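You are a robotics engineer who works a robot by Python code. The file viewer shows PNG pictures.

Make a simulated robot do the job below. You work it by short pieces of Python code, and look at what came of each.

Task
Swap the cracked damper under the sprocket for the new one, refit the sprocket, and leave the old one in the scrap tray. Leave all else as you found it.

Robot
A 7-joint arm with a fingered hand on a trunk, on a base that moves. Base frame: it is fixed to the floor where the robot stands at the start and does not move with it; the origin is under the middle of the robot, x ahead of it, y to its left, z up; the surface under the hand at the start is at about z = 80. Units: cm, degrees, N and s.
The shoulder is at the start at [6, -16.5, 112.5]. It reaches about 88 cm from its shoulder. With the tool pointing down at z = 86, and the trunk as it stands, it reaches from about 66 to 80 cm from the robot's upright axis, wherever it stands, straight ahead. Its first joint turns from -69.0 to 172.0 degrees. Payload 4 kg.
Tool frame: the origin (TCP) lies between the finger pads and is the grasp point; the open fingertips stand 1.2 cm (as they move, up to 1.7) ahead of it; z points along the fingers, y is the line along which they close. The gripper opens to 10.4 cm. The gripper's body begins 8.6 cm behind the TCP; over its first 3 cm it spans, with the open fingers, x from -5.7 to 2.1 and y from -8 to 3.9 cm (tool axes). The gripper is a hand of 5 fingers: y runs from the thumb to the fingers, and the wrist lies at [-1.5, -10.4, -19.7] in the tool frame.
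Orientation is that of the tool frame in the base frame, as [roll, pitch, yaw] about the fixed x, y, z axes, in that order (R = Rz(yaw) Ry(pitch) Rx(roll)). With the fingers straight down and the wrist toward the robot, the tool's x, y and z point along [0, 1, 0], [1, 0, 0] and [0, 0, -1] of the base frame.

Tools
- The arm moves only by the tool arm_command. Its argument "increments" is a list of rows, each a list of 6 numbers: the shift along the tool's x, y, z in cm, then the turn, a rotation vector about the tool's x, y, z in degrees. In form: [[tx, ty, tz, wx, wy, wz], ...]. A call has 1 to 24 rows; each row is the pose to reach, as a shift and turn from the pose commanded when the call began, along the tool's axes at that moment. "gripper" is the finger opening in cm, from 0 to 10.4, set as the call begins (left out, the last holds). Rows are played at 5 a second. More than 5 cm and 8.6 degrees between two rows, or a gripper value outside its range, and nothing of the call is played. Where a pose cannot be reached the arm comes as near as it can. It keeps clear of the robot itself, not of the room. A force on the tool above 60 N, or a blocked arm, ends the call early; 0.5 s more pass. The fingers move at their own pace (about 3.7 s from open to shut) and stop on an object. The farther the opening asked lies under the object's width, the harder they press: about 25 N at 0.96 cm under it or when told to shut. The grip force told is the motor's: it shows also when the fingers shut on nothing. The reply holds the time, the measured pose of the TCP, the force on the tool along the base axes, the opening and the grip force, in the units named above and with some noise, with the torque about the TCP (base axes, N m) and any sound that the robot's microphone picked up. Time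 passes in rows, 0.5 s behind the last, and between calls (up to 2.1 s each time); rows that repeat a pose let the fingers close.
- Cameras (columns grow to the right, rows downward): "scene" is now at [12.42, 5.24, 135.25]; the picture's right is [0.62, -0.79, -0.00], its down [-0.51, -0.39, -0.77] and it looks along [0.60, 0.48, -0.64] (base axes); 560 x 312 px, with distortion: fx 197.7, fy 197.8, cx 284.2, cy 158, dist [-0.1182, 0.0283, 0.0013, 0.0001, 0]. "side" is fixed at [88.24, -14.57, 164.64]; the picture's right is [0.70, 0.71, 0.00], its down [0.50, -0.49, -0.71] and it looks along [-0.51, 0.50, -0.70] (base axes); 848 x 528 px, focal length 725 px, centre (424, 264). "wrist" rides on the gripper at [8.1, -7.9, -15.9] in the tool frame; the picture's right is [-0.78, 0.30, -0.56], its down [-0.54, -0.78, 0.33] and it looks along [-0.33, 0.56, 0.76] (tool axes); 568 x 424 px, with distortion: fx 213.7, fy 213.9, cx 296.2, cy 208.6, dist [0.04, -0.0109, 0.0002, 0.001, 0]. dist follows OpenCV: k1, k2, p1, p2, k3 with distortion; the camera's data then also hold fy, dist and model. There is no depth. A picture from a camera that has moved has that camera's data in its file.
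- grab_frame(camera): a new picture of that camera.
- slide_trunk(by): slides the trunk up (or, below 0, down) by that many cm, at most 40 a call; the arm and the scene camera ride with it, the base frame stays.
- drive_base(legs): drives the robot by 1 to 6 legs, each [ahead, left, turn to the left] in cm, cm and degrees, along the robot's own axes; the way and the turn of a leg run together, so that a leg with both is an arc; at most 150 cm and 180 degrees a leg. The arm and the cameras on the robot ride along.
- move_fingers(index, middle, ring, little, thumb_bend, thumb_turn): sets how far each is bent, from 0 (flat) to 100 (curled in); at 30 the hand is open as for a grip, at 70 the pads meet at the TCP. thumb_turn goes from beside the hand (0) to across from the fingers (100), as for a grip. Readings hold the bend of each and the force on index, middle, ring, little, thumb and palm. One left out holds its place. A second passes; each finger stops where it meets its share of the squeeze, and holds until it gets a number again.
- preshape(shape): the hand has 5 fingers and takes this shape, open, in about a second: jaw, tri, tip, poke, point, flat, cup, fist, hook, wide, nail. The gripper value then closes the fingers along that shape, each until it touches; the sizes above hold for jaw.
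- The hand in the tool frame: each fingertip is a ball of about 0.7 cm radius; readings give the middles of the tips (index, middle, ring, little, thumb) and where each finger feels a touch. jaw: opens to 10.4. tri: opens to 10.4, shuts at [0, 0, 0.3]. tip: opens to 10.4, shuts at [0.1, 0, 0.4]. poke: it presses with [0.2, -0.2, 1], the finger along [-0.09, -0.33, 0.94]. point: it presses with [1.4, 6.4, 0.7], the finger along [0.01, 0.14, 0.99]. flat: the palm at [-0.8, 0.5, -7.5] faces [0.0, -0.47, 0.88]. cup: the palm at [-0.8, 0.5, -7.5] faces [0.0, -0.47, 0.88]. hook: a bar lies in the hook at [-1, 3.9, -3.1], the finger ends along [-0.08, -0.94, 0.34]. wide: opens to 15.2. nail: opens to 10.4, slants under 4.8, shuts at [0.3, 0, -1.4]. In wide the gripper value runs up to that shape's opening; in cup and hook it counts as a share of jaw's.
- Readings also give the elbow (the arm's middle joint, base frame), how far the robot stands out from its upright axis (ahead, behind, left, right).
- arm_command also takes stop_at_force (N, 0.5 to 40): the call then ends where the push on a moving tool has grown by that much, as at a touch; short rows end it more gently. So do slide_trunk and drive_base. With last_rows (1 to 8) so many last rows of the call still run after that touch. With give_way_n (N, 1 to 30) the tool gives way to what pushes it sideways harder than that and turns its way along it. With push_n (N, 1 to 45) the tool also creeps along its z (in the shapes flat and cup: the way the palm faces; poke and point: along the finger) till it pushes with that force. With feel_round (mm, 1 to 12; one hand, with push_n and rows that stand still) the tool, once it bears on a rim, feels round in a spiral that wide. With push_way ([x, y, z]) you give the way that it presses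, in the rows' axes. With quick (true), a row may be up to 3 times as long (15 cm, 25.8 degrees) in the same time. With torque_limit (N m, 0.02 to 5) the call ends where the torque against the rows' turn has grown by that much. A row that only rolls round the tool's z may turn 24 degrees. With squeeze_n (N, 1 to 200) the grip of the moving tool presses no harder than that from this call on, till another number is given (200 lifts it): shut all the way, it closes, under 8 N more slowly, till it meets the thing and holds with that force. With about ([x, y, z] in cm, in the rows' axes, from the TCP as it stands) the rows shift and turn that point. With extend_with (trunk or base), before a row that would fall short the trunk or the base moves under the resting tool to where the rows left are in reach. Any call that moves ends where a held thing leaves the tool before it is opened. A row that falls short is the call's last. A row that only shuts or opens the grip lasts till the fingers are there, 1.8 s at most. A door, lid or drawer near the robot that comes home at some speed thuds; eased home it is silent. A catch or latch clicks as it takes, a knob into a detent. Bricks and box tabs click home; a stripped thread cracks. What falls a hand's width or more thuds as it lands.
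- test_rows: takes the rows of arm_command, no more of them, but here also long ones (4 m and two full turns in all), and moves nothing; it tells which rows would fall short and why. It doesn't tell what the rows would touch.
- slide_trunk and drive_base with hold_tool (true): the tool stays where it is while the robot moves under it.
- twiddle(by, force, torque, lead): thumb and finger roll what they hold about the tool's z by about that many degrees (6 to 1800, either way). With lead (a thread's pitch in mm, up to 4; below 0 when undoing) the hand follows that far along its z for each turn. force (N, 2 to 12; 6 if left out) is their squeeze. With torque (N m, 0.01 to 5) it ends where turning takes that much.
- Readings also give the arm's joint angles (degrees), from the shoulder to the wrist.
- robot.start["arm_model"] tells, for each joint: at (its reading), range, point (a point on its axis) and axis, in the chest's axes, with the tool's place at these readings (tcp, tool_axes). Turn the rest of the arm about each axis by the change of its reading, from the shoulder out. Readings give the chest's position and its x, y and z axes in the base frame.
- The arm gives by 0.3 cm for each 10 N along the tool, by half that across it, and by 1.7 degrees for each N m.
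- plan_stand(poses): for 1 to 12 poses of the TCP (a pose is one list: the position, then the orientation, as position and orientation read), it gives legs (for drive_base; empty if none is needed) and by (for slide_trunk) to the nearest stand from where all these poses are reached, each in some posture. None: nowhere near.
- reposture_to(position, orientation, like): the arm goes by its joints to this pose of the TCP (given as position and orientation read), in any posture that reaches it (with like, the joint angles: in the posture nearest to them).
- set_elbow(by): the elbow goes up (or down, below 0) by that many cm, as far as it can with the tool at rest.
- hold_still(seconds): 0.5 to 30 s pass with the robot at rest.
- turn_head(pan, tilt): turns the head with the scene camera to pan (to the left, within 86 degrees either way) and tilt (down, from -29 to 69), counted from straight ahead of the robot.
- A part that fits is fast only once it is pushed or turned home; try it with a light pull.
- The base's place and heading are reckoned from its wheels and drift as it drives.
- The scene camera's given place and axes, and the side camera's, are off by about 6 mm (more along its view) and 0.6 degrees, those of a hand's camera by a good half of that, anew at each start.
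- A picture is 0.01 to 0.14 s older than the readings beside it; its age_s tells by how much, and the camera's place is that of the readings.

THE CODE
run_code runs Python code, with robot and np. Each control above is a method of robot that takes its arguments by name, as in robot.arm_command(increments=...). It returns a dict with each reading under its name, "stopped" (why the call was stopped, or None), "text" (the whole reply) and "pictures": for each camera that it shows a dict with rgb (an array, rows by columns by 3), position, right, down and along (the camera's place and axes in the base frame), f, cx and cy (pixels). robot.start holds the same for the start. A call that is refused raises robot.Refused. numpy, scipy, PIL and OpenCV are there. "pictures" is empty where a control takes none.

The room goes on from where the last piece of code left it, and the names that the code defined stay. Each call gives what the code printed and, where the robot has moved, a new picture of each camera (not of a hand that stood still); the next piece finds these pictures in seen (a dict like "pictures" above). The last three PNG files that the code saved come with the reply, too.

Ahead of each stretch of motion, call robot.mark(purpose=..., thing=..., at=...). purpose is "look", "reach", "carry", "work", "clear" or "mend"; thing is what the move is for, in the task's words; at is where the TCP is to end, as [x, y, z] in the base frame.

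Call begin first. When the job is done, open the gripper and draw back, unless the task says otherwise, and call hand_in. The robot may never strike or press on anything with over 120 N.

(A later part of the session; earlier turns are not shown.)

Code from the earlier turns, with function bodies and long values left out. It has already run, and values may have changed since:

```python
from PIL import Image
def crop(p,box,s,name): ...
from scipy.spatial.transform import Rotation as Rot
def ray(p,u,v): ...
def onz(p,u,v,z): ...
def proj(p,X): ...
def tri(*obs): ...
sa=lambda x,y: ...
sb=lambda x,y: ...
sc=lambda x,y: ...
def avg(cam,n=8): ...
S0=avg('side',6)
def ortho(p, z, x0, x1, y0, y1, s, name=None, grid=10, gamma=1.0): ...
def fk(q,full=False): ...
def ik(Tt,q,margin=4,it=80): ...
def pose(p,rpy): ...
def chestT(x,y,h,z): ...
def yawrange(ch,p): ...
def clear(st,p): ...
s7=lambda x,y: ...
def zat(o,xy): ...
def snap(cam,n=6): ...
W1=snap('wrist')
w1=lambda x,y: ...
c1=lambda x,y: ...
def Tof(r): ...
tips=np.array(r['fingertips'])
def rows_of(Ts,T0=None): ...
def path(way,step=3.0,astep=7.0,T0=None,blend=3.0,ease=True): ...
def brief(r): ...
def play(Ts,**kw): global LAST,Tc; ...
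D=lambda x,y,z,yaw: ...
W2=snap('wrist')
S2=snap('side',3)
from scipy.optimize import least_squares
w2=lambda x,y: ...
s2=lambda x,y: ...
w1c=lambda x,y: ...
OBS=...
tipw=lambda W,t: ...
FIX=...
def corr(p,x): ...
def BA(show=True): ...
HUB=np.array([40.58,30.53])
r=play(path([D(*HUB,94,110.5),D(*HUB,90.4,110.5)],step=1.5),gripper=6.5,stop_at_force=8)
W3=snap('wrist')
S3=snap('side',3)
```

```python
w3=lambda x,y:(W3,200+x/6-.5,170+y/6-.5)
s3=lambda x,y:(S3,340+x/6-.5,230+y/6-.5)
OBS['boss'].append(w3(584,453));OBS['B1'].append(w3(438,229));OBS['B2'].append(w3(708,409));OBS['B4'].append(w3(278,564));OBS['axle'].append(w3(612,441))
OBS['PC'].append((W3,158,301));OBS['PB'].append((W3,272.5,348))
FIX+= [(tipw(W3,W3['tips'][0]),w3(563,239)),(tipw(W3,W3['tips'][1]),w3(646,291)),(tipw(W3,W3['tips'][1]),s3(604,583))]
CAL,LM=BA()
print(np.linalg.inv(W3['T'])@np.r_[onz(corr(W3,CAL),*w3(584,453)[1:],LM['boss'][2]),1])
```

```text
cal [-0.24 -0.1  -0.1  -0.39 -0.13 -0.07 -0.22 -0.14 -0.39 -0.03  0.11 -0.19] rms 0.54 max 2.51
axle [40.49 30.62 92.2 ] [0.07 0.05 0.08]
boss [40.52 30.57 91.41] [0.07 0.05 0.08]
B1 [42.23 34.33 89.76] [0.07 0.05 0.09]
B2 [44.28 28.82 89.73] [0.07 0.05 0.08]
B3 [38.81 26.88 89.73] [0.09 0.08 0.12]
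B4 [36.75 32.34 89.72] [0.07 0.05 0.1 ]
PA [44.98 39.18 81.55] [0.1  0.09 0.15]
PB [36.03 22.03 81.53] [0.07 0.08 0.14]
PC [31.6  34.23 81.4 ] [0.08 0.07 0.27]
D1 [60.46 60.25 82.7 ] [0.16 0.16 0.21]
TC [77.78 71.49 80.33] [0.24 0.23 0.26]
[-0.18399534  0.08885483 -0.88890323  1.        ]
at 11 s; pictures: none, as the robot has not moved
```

```python
HUB=np.array([40.52,30.58])
Tc=Tof(r)
G=D(*HUB,90.35,110.6)
r=play([G]*6,gripper=0)
W4=snap('wrist');W4['T']=Tof(r);W4['tips']=np.array(r['fingertips']);S4=snap('side',3)
crop(W4,(200,170,380,330),6,'a.png')
crop(S4,(340,230,500,400),6,'b.png')
```

```text
stopped: None
   time: 13.1
   position: [40.6, 30.68, 90.24]
   orientation: [180.0, 0.2, 110.1]
   ft_force: [-0.3, -0.6, -1.1]
   mean force: [0.33, 0.12, 0.32]
   ft_torque: [0.0, -0.03, 0.03]
   finger_gap: 3.26
   finger_force: 25.3
   shape: tri
   bend: [57.0, 58.0, 96.0, 98.0, 56.0, 100.0]
   finger forces: [8.2, 8.2, 0.0, 0.0, 16.5, 0.0]
   fingertips: [[0.85, 2.33, 0.39], [-0.87, 2.28, 0.4], [-2.5, -0.81, -5.75], [-3.69, -0.82, -6.36], [-0.04, -2.64, 0.26]]
   touch: [[0.61, 1.88, 0.38], [-0.81, 1.82, 0.32], -, -, [0.05, -2.18, 0.29]]
   joint angles: [55.3, 86.2, -59.5, 135.8, 53.1, -69.2, 62.1]
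   elbow: [21.41, -4.84, 110.99]
   joints allow a turn about the tool's z of: [100.0, -230.0]
   chest position: [-9.97, 35.43, 112.48]
at 13 s; pictures: scene, wrist, side, a.png, b.png
```

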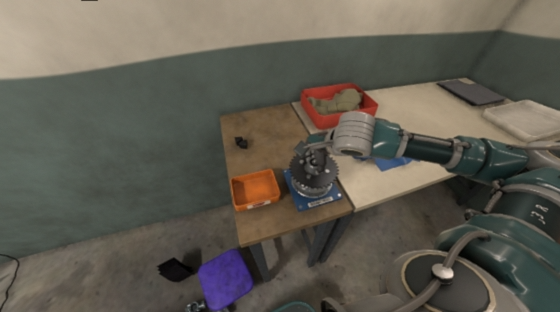

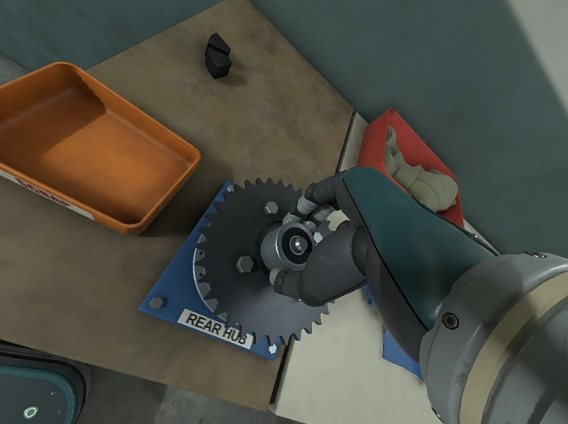

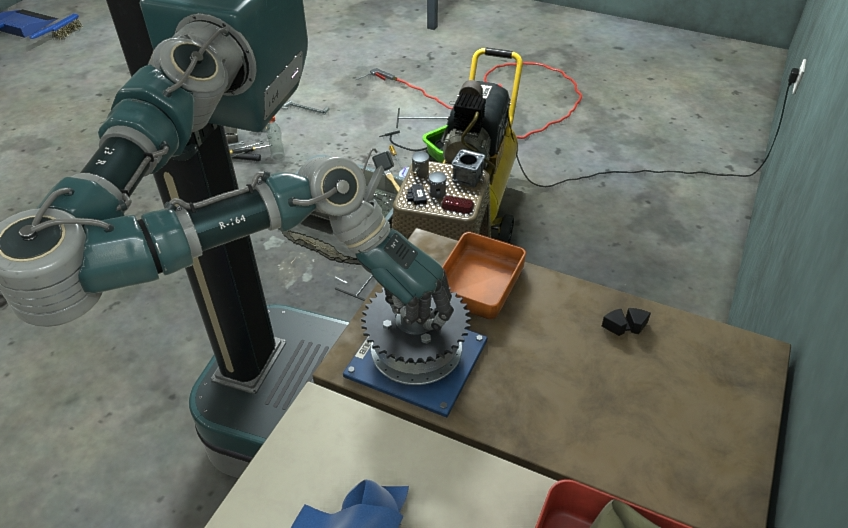

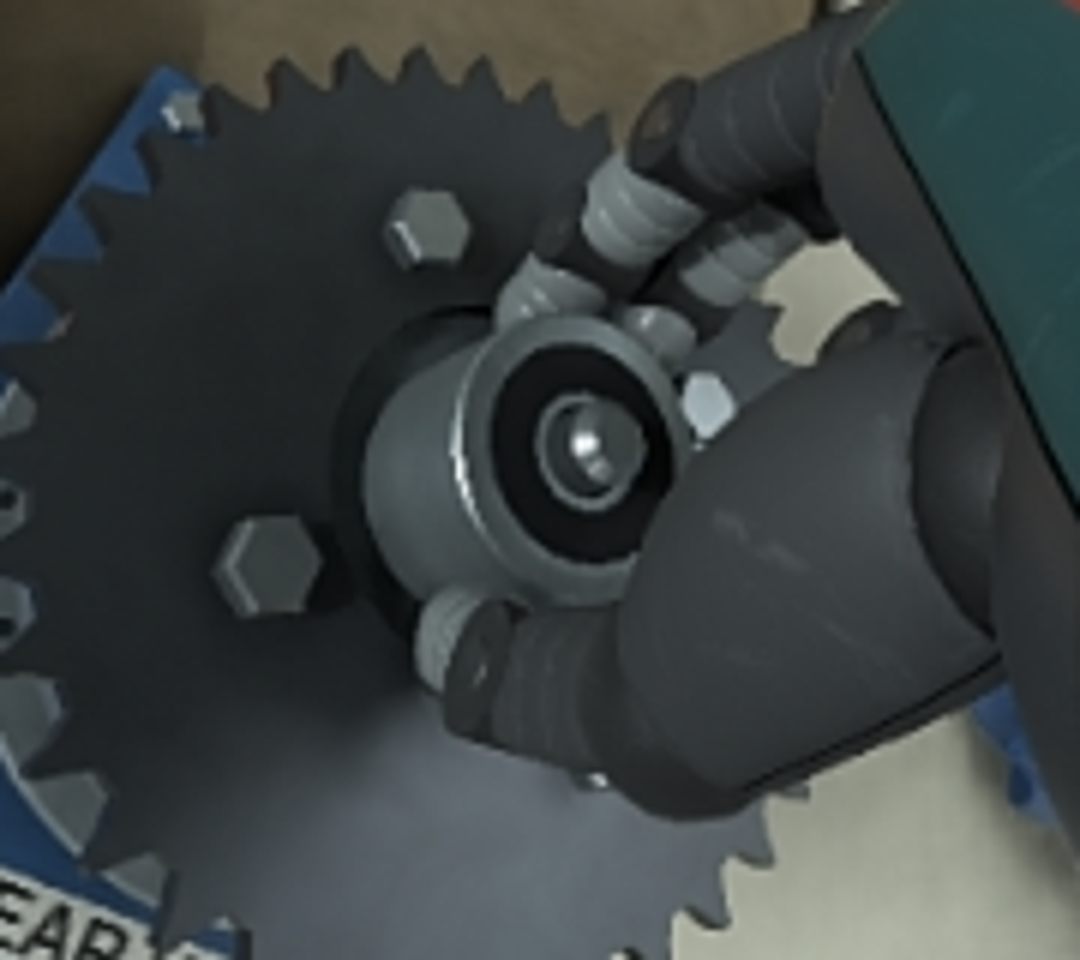

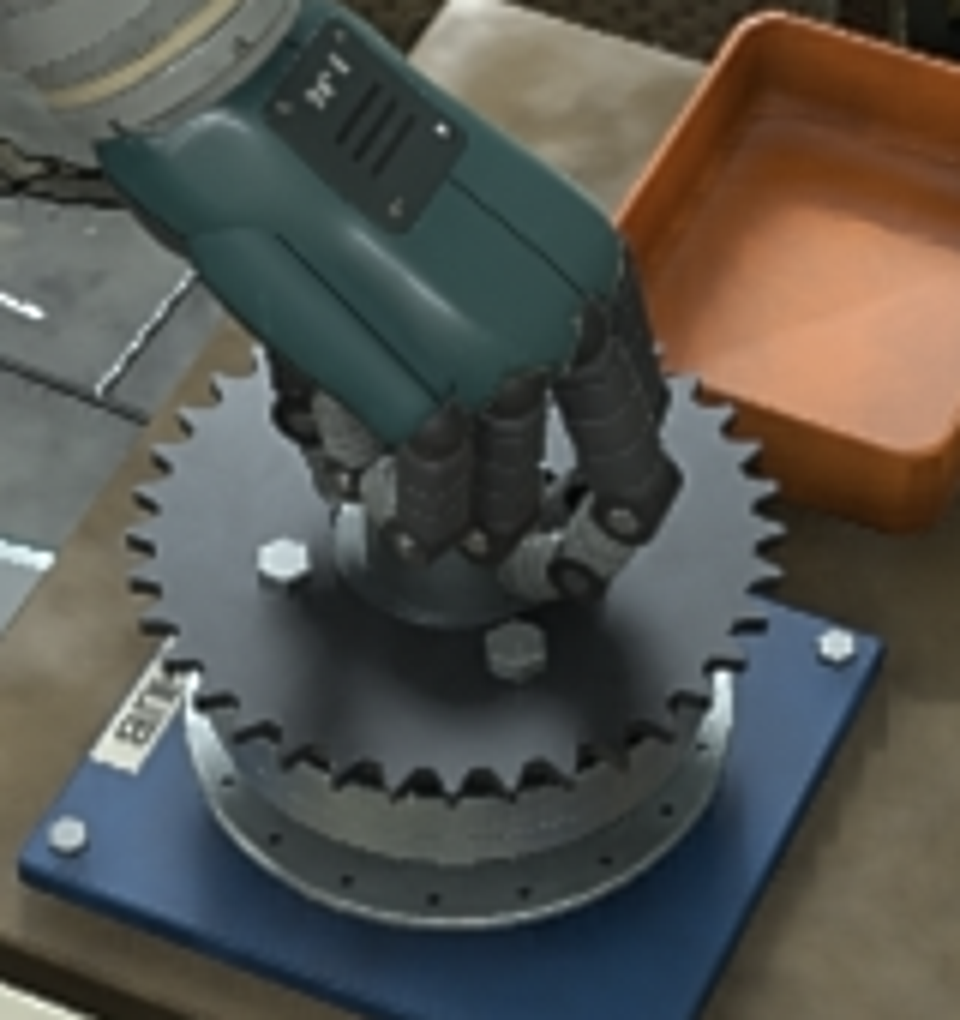

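```python
G_meas=Tof(r)
robot.mark(purpose="carry",thing="sprocket",at=[40.52,30.58,99.8])
r=play([D(*HUB,90.35+d,110.6) for d in (.2,.5,.9,1.3,1.8,2.4,3.0)],stop_at_force=30)
W5=snap('wrist',3);W5['T']=Tof(r);S5=snap('side',3)
crop(W5,(200,170,380,330),6,'a.png')
crop(S5,(340,230,500,400),6,'b.png')
```

```text
stopped: None
   time: 15.0
   position: [40.65, 30.47, 93.26]
   orientation: [-179.9, 0.0, 110.4]
   ft_force: [0.3, -0.6, -7.2]
   ft_torque: [-0.02, 0.02, -0.02]
   finger_gap: 2.85
   finger_force: 24.8
   shape: tri
   bend: [58.0, 58.0, 100.0, 100.0, 56.0, 100.0]
   finger forces: [12.8, 11.4, 0.1, 0.0, 23.1, 0.1]
   fingertips: [[0.85, 2.21, 0.45], [-0.86, 2.23, 0.36], [-2.5, -0.36, -6.5], [-3.72, -0.56, -7.11], [-0.04, -2.64, 0.26]]
   touch: [[0.75, 1.85, 0.4], [-0.77, 1.77, 0.41], -, -, [0.23, -2.1, 0.25]]
   joint angles: [58.5, 86.2, -56.0, 135.9, 59.0, -73.0, 59.5]
   elbow: [21.42, -4.73, 111.3]
   joints allow a turn about the tool's z of: [110.0, -220.0]
   chest position: [-9.85, 35.49, 112.61]
at 15 s; pictures: scene, wrist, side, a.png, b.png
```

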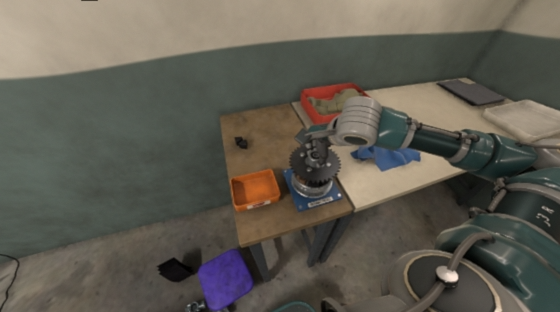

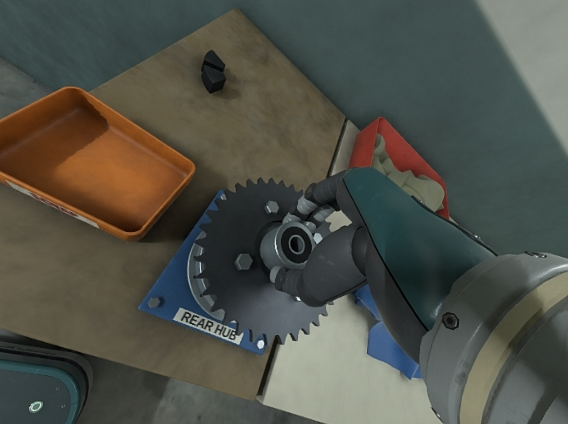

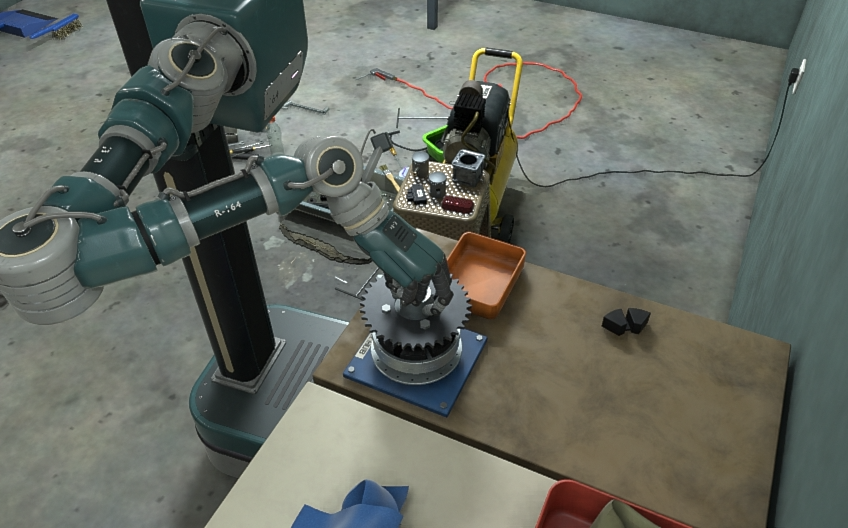

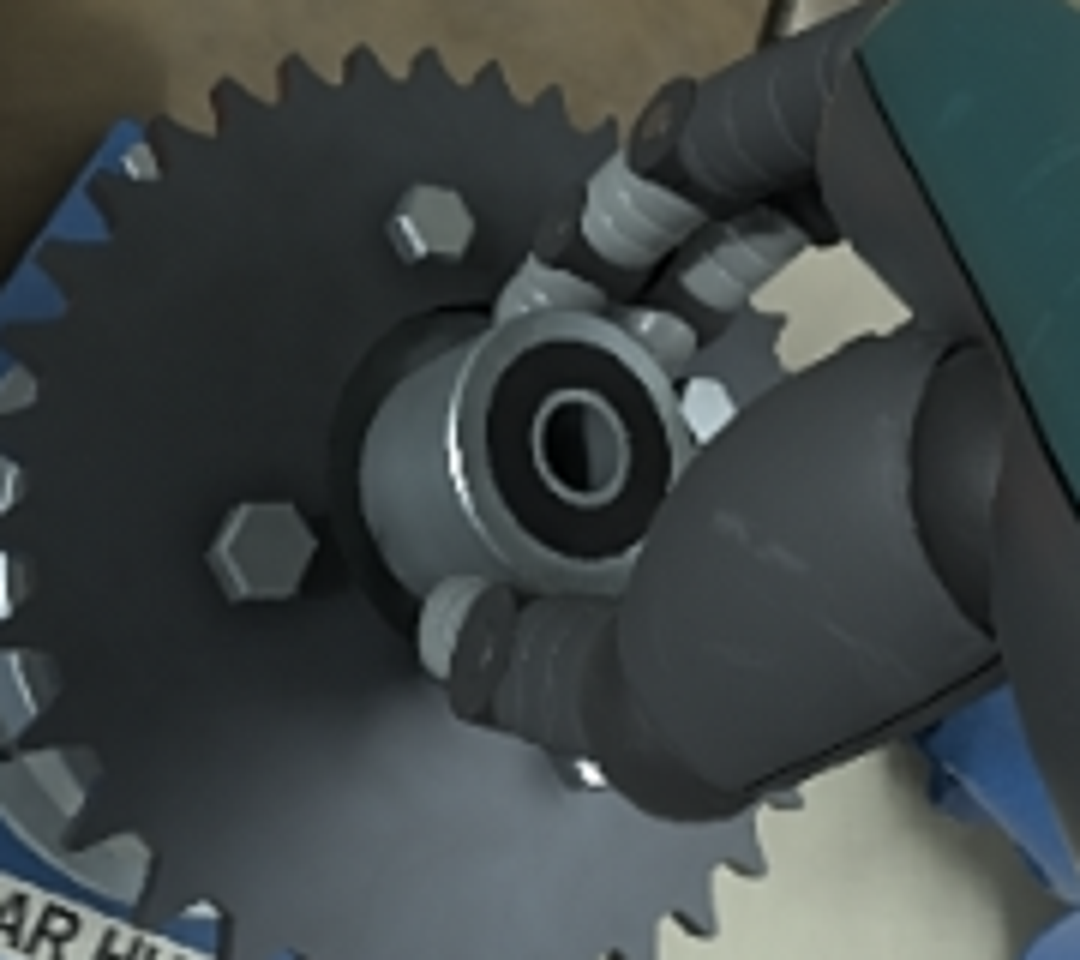

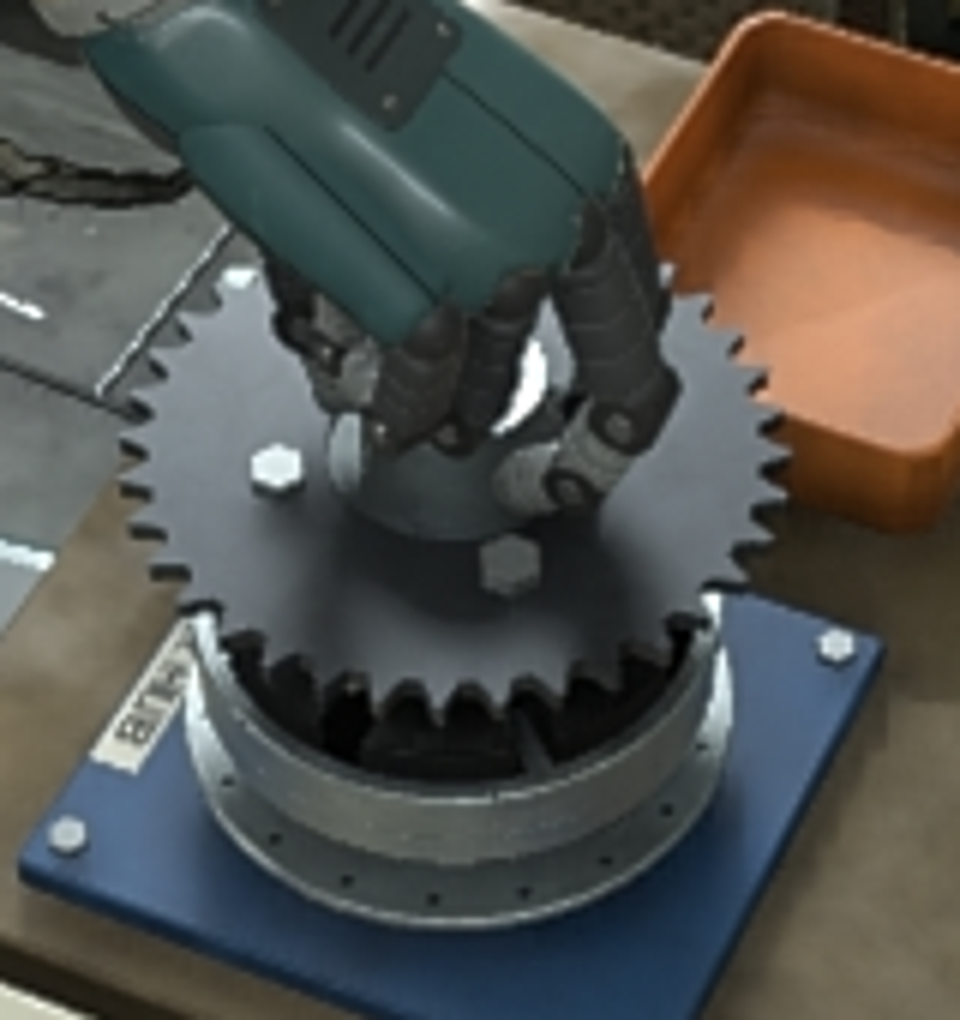

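```python
PARK=np.array([60.0,38.2])
robot.mark(purpose="carry",thing="sprocket",at=[60,38.2,85.5])
Ts=path([D(*HUB,100.3,110.6)],step=1.6)
print(robot.test_rows(increments=rows_of(path([D(*HUB,100.3,110.6),D(*PARK,100,110.6),D(*PARK,84,110.6)])))['text'])
r=play(Ts)
S6=snap('side',3);C6=snap('scene',4);W6=snap('wrist',3);W6['T']=Tof(r)
crop(S6,(340,210,500,400),6,'a.png')
crop(C6,(270,115,360,215),10,'b.png')
```

```text
every row is in reach
fingertips at the last pose, as now bent (base frame): [[62.0, 39.5, 83.5], [62.5, 37.9, 83.5], [60.6, 35.5, 90.4], [60.9, 34.3, 91.0], [57.7, 37.1, 83.6]]
stopped: None
   time: 16.6
   position: [40.53, 30.45, 100.37]
   orientation: [-179.9, 0.0, 110.4]
   ft_force: [0.1, -0.2, -7.9]
   ft_torque: [-0.01, -0.02, 0.01]
   finger_gap: 2.85
   finger_force: 24.6
   shape: tri
   bend: [58.0, 58.0, 100.0, 100.0, 56.0, 100.0]
   finger forces: [12.8, 11.2, 0.0, 0.0, 23.1, 0.0]
   fingertips: [[0.85, 2.21, 0.45], [-0.86, 2.23, 0.36], [-2.5, -0.36, -6.5], [-3.72, -0.56, -7.11], [-0.04, -2.64, 0.26]]
   touch: [[0.71, 1.85, 0.44], [-0.76, 1.81, 0.37], -, -, [0.12, -2.08, 0.32]]
   joint angles: [66.3, 84.0, -48.0, 134.1, 70.6, -83.8, 54.8]
   elbow: [22.36, -3.93, 111.74]
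   joints allow a turn about the tool's z of: [120.0, -220.0]
   chest position: [-9.84, 35.5, 112.61]
at 17 s; pictures: scene, wrist, side, a.png, b.png
```

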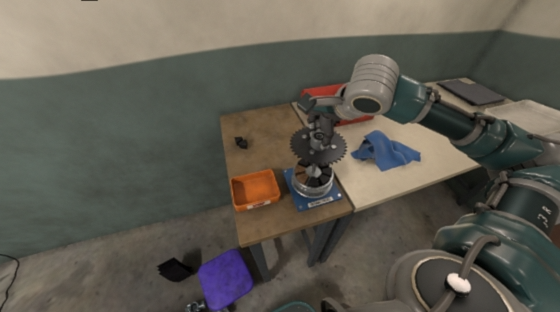

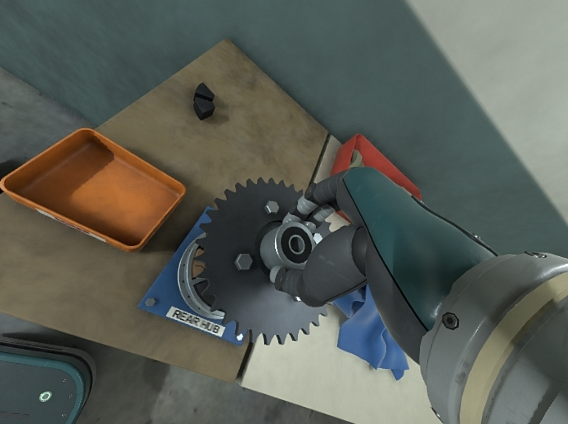

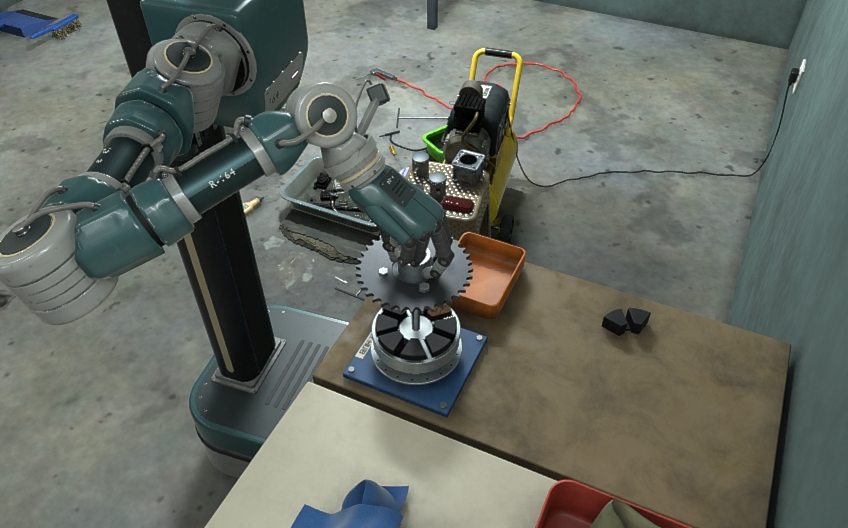

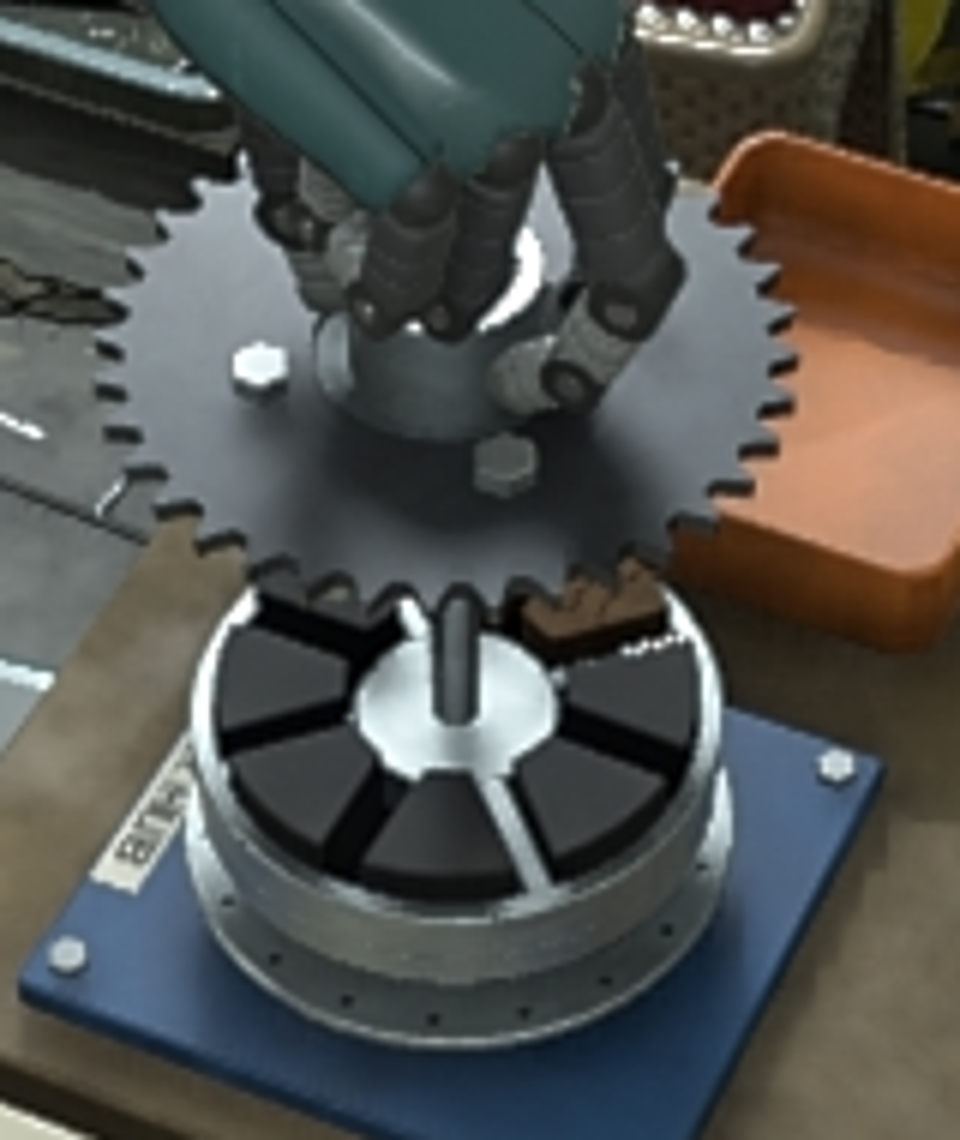

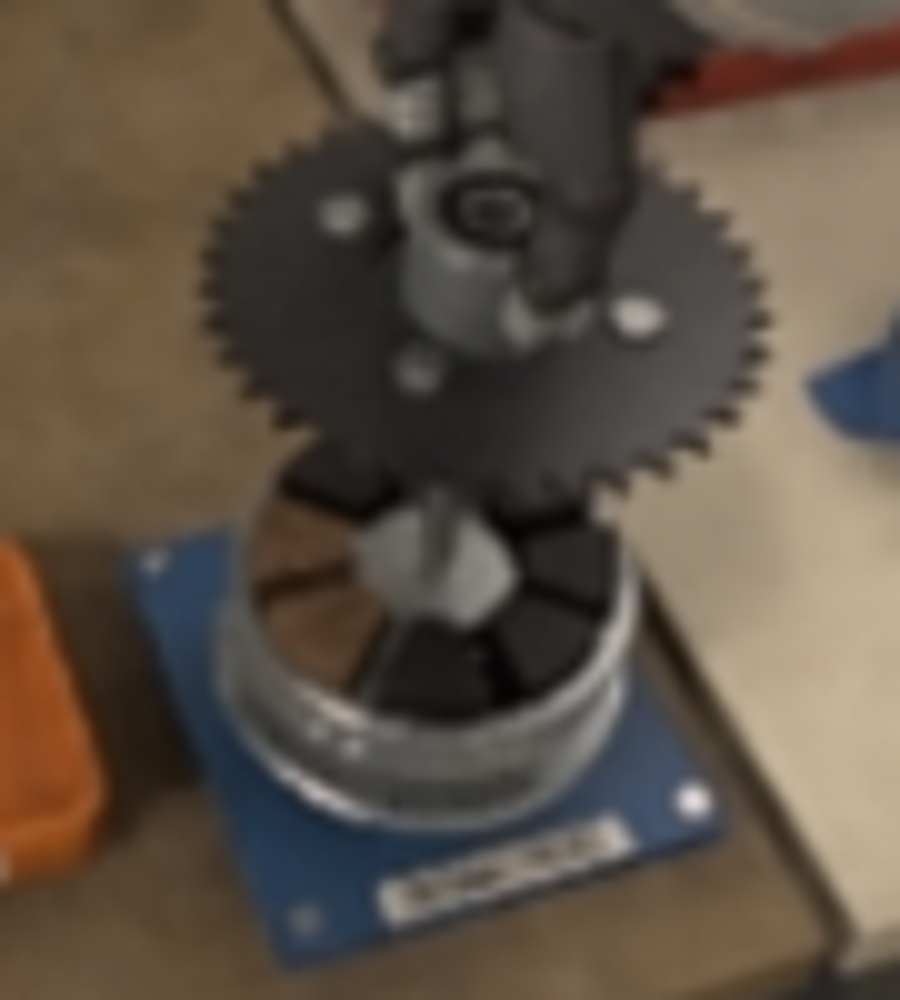

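```python
r=play(path([D(53,35.5,100.3,110.6),D(*PARK,95,110.6),D(*PARK,87.3,110.6)],step=2.6))
if r['stopped'] is None:
    r=play([D(*PARK,z,110.6) for z in np.arange(87.0,83.4,-.25)],stop_at_force=5)
S7=snap('side',5);C7=snap('scene',4);W7=snap('wrist',3);W7['T']=Tof(r)
crop(S7,(340,260,500,400),7,'a.png')
crop(S7,(500,300,700,500),5,'b.png')
```

```text
stopped: None
   time: 19.8
   position: [60.13, 37.95, 87.15]
   orientation: [-179.9, 0.0, 110.4]
   ft_force: [-0.1, 0.0, -6.2]
   ft_torque: [-0.04, -0.02, 0.03]
   finger_gap: 2.84
   finger_force: 25.2
   shape: tri
   bend: [58.0, 58.0, 100.0, 100.0, 56.0, 100.0]
   finger forces: [12.2, 11.7, 0.0, 0.1, 23.4, 0.1]
   fingertips: [[0.92, 2.36, 0.4], [-0.86, 2.23, 0.36], [-2.5, -0.36, -6.5], [-3.72, -0.56, -7.11], [-0.04, -2.64, 0.26]]
   touch: [[0.77, 1.93, 0.5], [-0.78, 1.8, 0.36], -, -, [0.1, -2.06, 0.3]]
   joint angles: [61.4, 56.3, -58.4, 91.4, 51.7, -67.7, 39.4]
   elbow: [31.33, 7.61, 103.65]
   joints allow a turn about the tool's z of: [140.0, -110.0]
   chest position: [-9.73, 35.46, 112.53]
stopped: stopped in row 15: the force on the tool changed by as much as was asked; the commanded pose now lies on the row's line, as far along as the tool got
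   time: 23.3
   position: [60.19, 37.91, 84.06]
   orientation: [-179.9, 0.0, 110.4]
   ft_force: [-0.5, -0.2, -4.8]
   ft_torque: [0.02, -0.01, 0.02]
   finger_gap: 2.8
   finger_force: 24.6
   shape: tri
   bend: [58.0, 59.0, 100.0, 100.0, 56.0, 100.0]
   finger forces: [12.4, 12.0, 0.1, 0.1, 24.0, 0.0]
   fingertips: [[0.91, 2.23, 0.36], [-0.86, 2.23, 0.36], [-2.5, -0.36, -6.5], [-3.72, -0.56, -7.11], [0.07, -2.65, 0.24]]
   touch: [[0.8, 1.83, 0.41], [-0.83, 1.73, 0.46], -, -, [0.19, -2.23, 0.31]]
   joint angles: [58.4, 55.5, -58.9, 89.9, 49.7, -64.3, 40.0]
   elbow: [30.88, 8.03, 102.48]
   joints allow a turn about the tool's z of: [130.0, -100.0]
   chest position: [-9.78, 35.46, 112.53]
   stopped in row 15: the force on the tool changed by as much as was asked; the commanded pose now lies on the row's line, as far along as the tool got
at 23 s; pictures: scene, wrist, side, a.png, b.png
```

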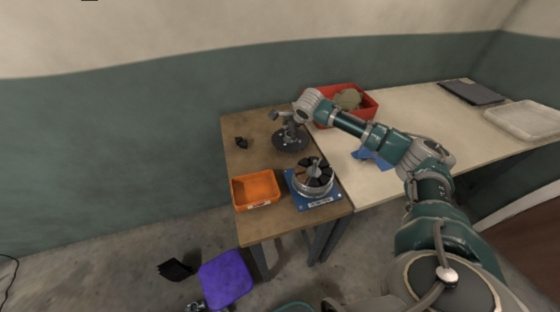

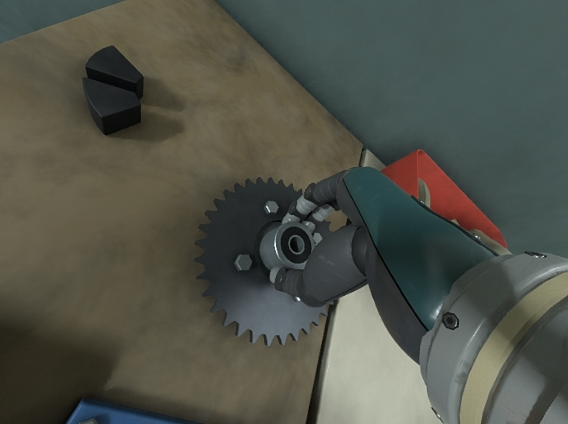

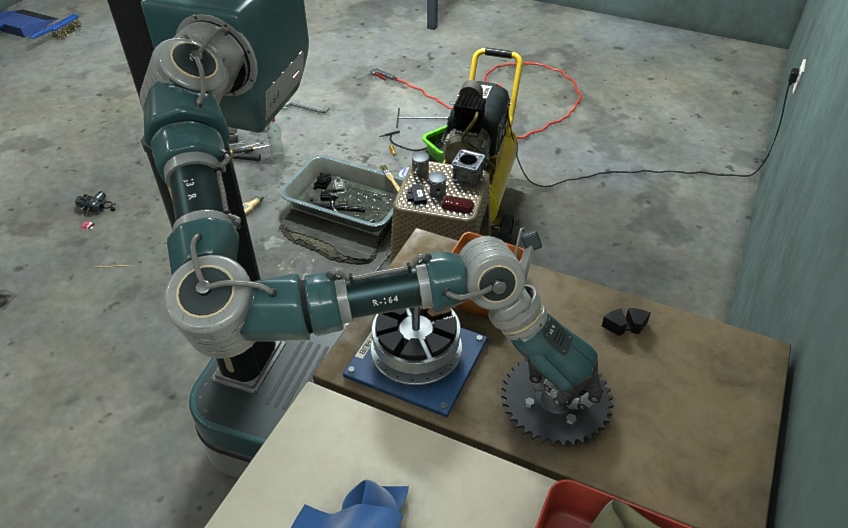

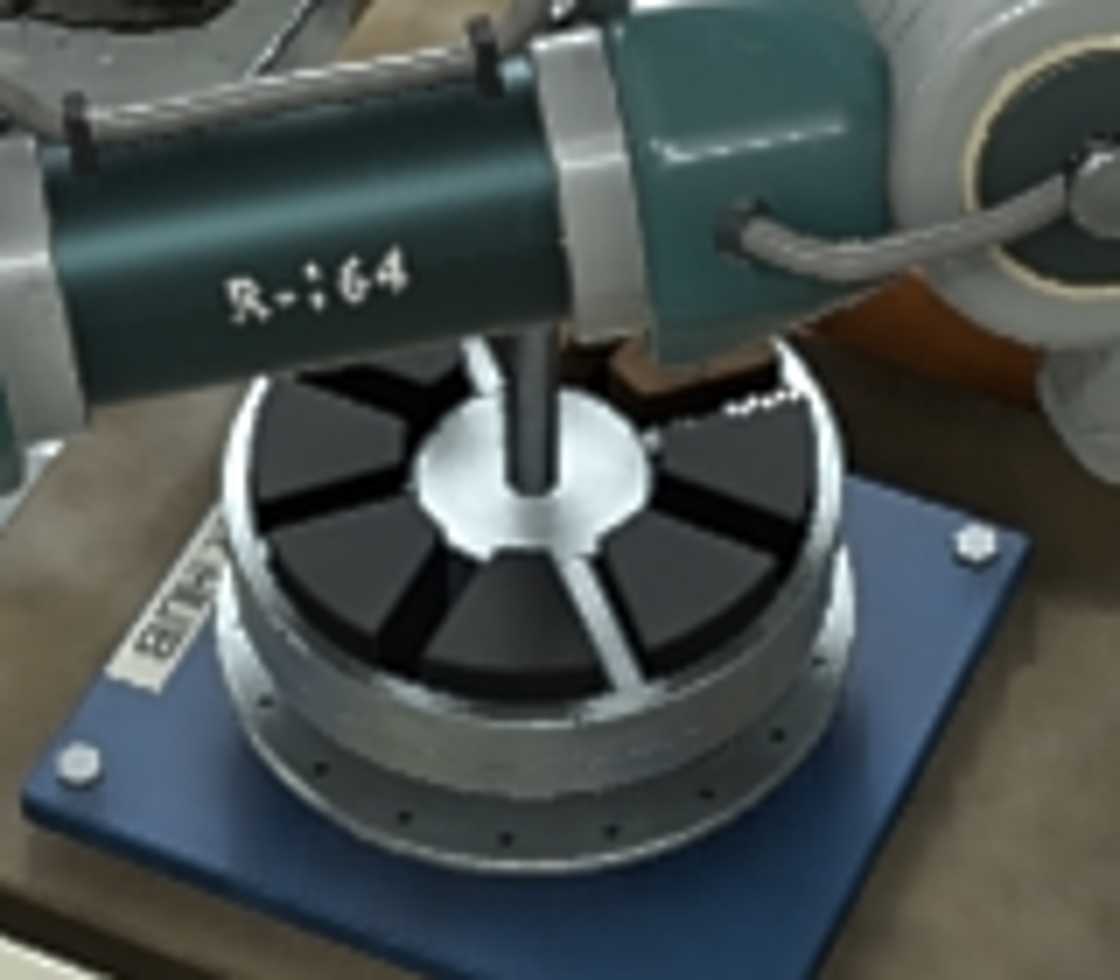

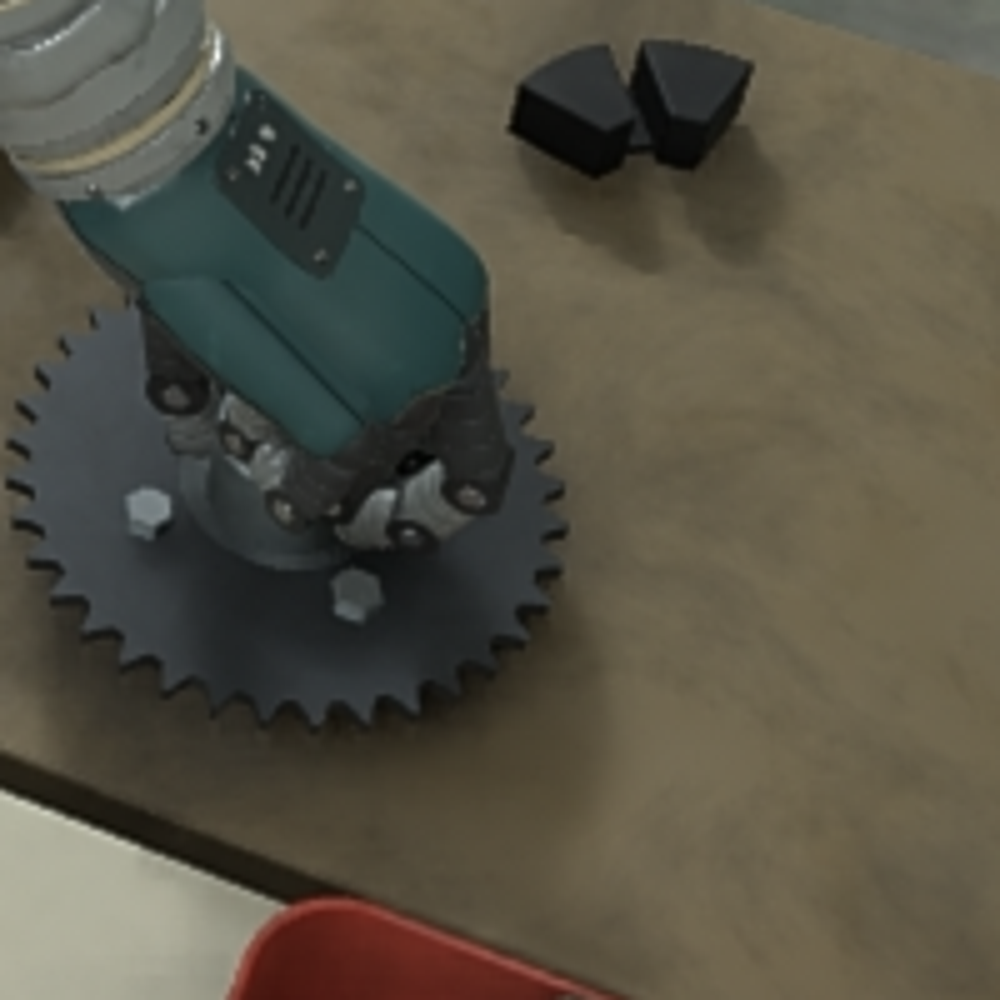

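```python
def cropg(p,box,s,name=None,g=1.0):
    im=Image.fromarray((255*(p['rgb']/255.)**g).astype(np.uint8)).crop(box)
    im=im.resize((int(im.width*s),int(im.height*s)),Image.BICUBIC)
    if name: im.save(name)
    return np.array(im)
W7=snap('wrist',8);W7['T']=Tof(r)
cropg(W7,(65,35,165,145),10,'a.png',.6)
cropg(S0,(595,300,660,342),16,'b.png',.6)
cropg(S6,(365,295,470,390),11,'c.png',.7)
```

```text
at 23 s; pictures: a.png, b.png, c.png
```

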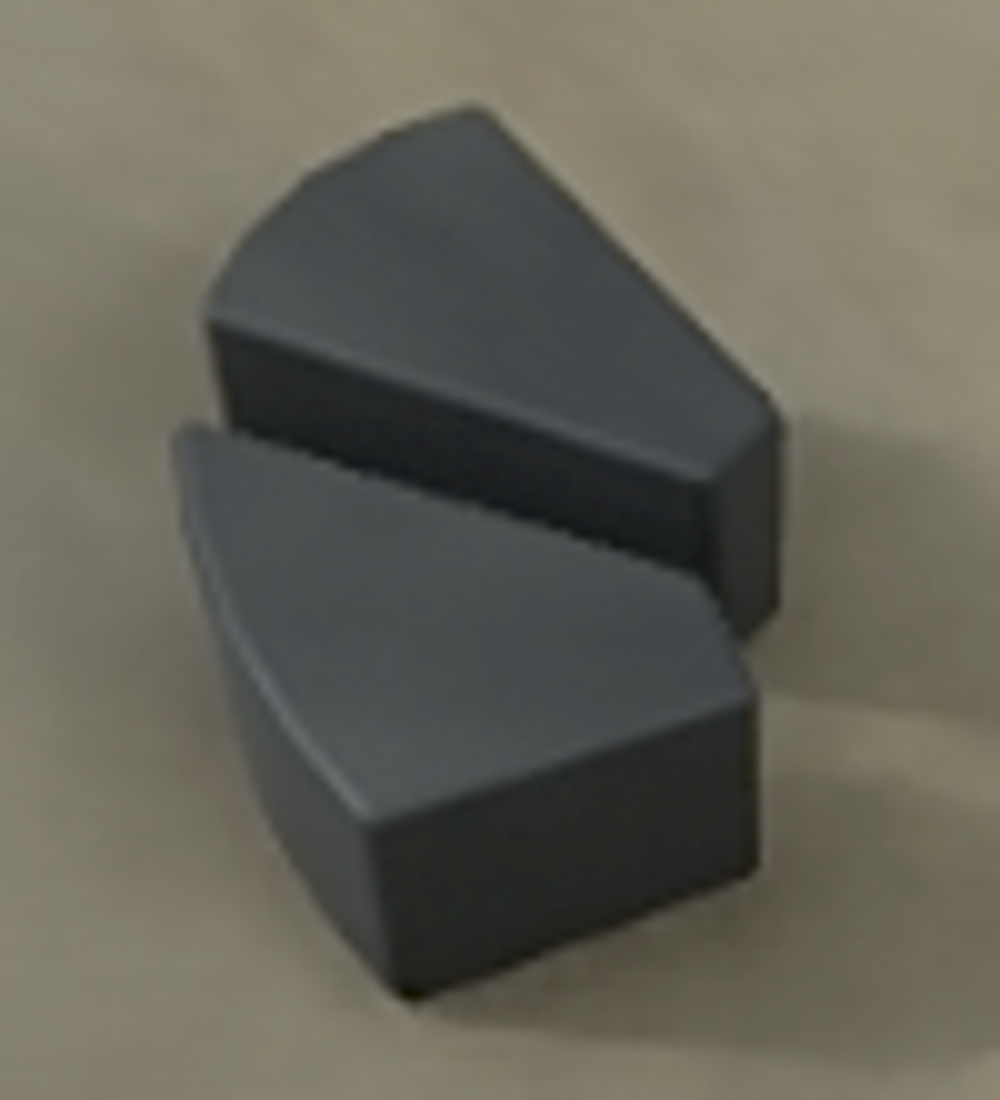

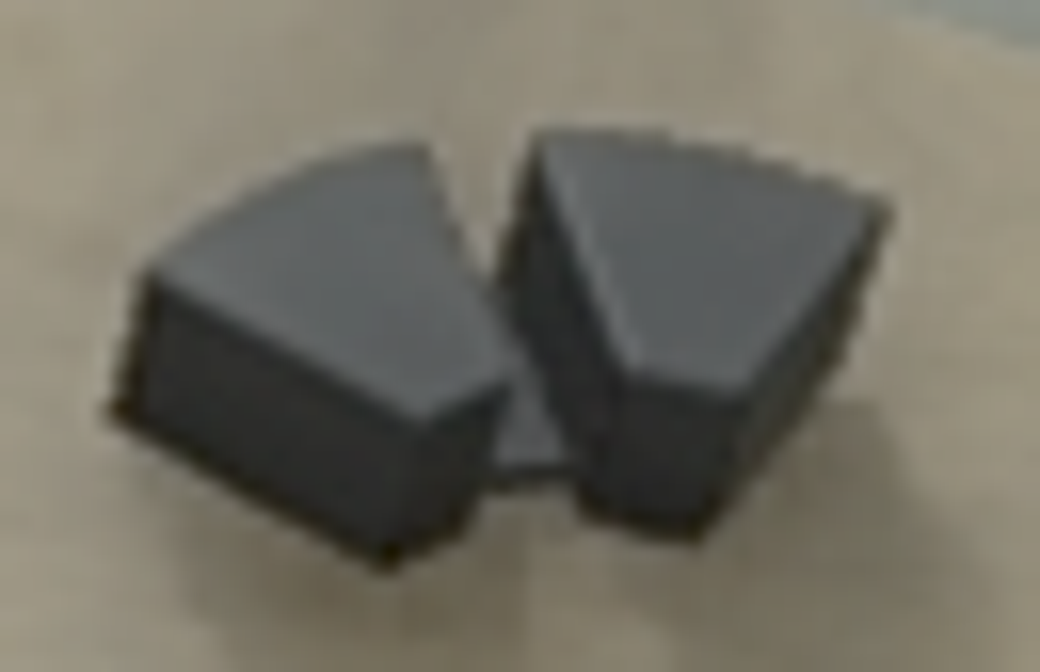

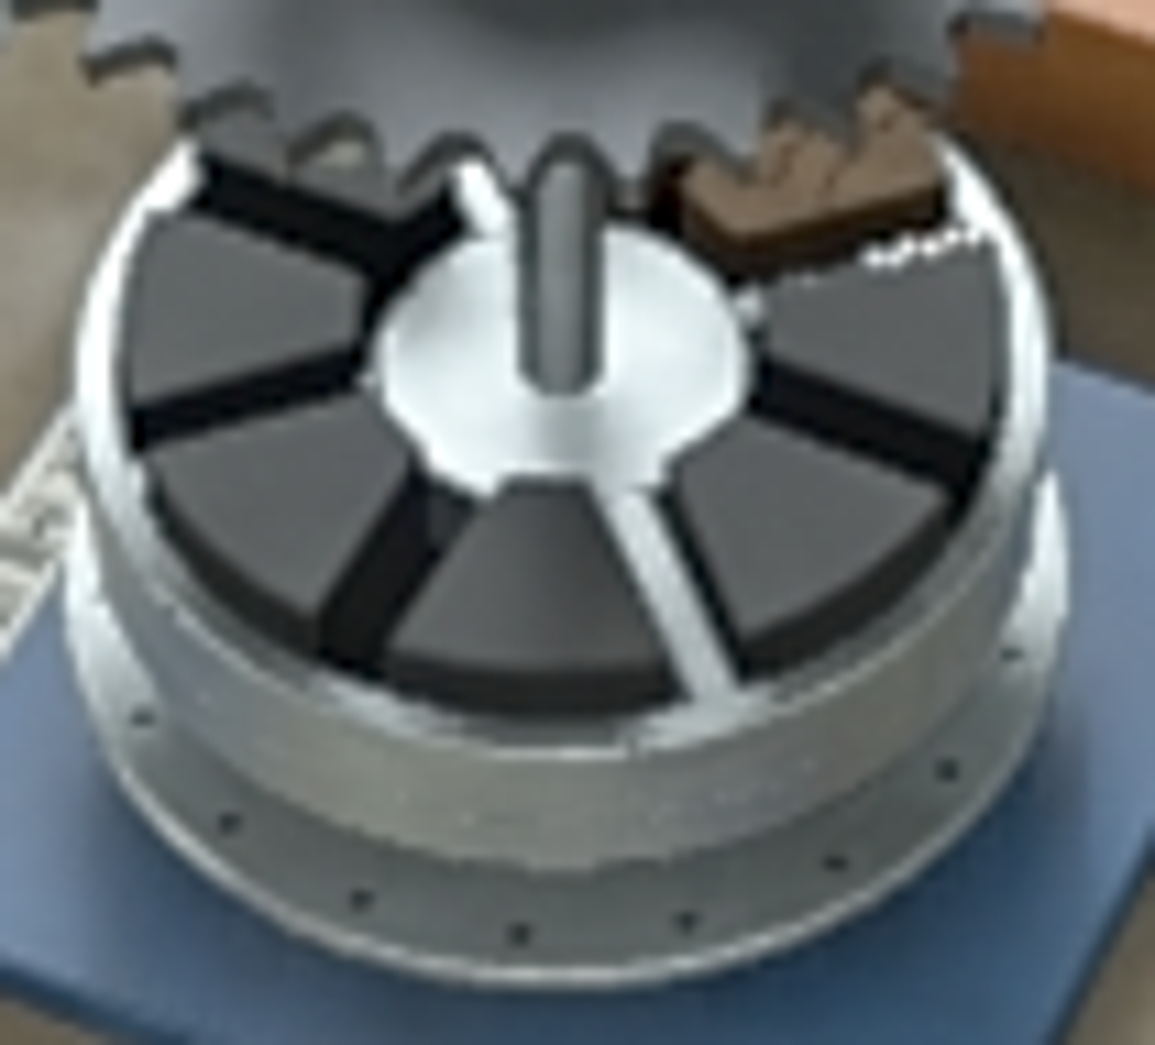

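```python
w7=lambda x,y:(W7,65+x/10-.5,35+y/10-.5)
s16=lambda x,y:(S0,595+x/16-.5,300+y/16-.5)
s6=lambda x,y:(S6,365+x/11-.5,295+y/11-.5)
OBS['D1']=[w1c(251,274),s16(890,206),w7(478,100)]
OBS.update(Bos=[s16(535,130),w7(205,316)],Bis=[s16(625,374),w7(712,484)],Bie=[s16(742,398),w7(785,414)],
 Aos=[s16(428,142),w7(174,422)],Ais=[s16(512,380),w7(700,578)],Aie=[s16(418,426),w7(757,692)],Aoe=[s16(145,268),w7(372,828)],
 Aieb=[s16(388,576),w7(760,874)],Aoeb=[s16(108,412),w7(408,1005),w1c(211,549)])
CAL,LM=BA()
Sc=corr(S6,CAL)
cs=lambda x,y:(Sc,)+s6(x,y)[1:]
H=LM['boss'][:2]
print('centre boss top',zat(cs(561,362),H))
for z in (86,86.5,87,87.5):
    print(z,'rim',[round(float(np.linalg.norm(onz(*cs(*q),z)[:2]-H)),2) for q in [(75,370),(1050,370),(562,757),(200,630)]],
      'damper out',[round(float(np.linalg.norm(onz(*cs(*q),z)[:2]-H)),2) for q in [(125,330),(1000,320),(540,675),(860,600),(230,570)]],
      'in',[round(float(np.linalg.norm(onz(*cs(*q),z)[:2]-H)),2) for q in [(360,310),(770,335),(548,480),(705,440),(740,237),(385,222)]])
```

```text
cal [-0.21 -0.13 -0.09 -0.47 -0.16 -0.03 -0.27 -0.18  0.04 -0.12 -0.05 -0.19] rms 0.52 max 2.52
axle [40.48 30.62 92.19] [0.07 0.05 0.08]
boss [40.52 30.57 91.39] [0.07 0.05 0.08]
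B1 [42.24 34.33 89.74] [0.07 0.05 0.09]
B2 [44.29 28.81 89.72] [0.07 0.05 0.08]
B3 [38.8  26.87 89.71] [0.09 0.08 0.12]
B4 [36.75 32.34 89.69] [0.07 0.05 0.1 ]
PA [45.02 39.19 81.5 ] [0.09 0.08 0.14]
PB [36.03 22.   81.46] [0.07 0.07 0.13]
PC [31.6  34.24 81.38] [0.08 0.07 0.27]
D1 [60.58 60.24 82.67] [0.1  0.13 0.14]
TC [77.94 71.56 80.34] [0.17 0.2  0.23]
Bos [57.67 58.68 82.6 ] [0.1  0.15 0.17]
Bis [59.97 56.77 82.59] [0.1  0.13 0.15]
Bie [60.91 57.25 82.64] [0.1  0.13 0.15]
Aos [57.   57.96 82.49] [0.1  0.15 0.17]
Ais [59.29 55.95 82.65] [0.1  0.12 0.15]
Aie [58.99 54.92 82.65] [0.09 0.12 0.15]
Aoe [56.07 54.64 82.58] [0.09 0.13 0.17]
Aieb [59.06 54.95 80.39] [0.1  0.12 0.17]
Aoeb [56.08 54.64 80.47] [0.09 0.11 0.16]
centre boss top [40.52 30.57 87.06]
86 rim [6.3, 6.32, 5.44, 5.66] damper out [5.83, 5.88, 4.17, 4.81, 4.84] in [3.17, 3.0, 1.07, 1.88, 3.81, 4.03]
86.5 rim [6.22, 6.25, 5.82, 5.88] damper out [5.69, 5.75, 4.56, 5.05, 5.03] in [2.93, 2.83, 1.47, 2.0, 3.46, 3.67]
87 rim [6.16, 6.21, 6.2, 6.12] damper out [5.59, 5.65, 4.95, 5.32, 5.25] in [2.73, 2.71, 1.88, 2.2, 3.15, 3.33]
87.5 rim [6.13, 6.2, 6.58, 6.38] damper out [5.52, 5.58, 5.34, 5.59, 5.48] in [2.59, 2.66, 2.29, 2.45, 2.86, 3.01]
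at 23 s; pictures: none, as the robot has not moved
```

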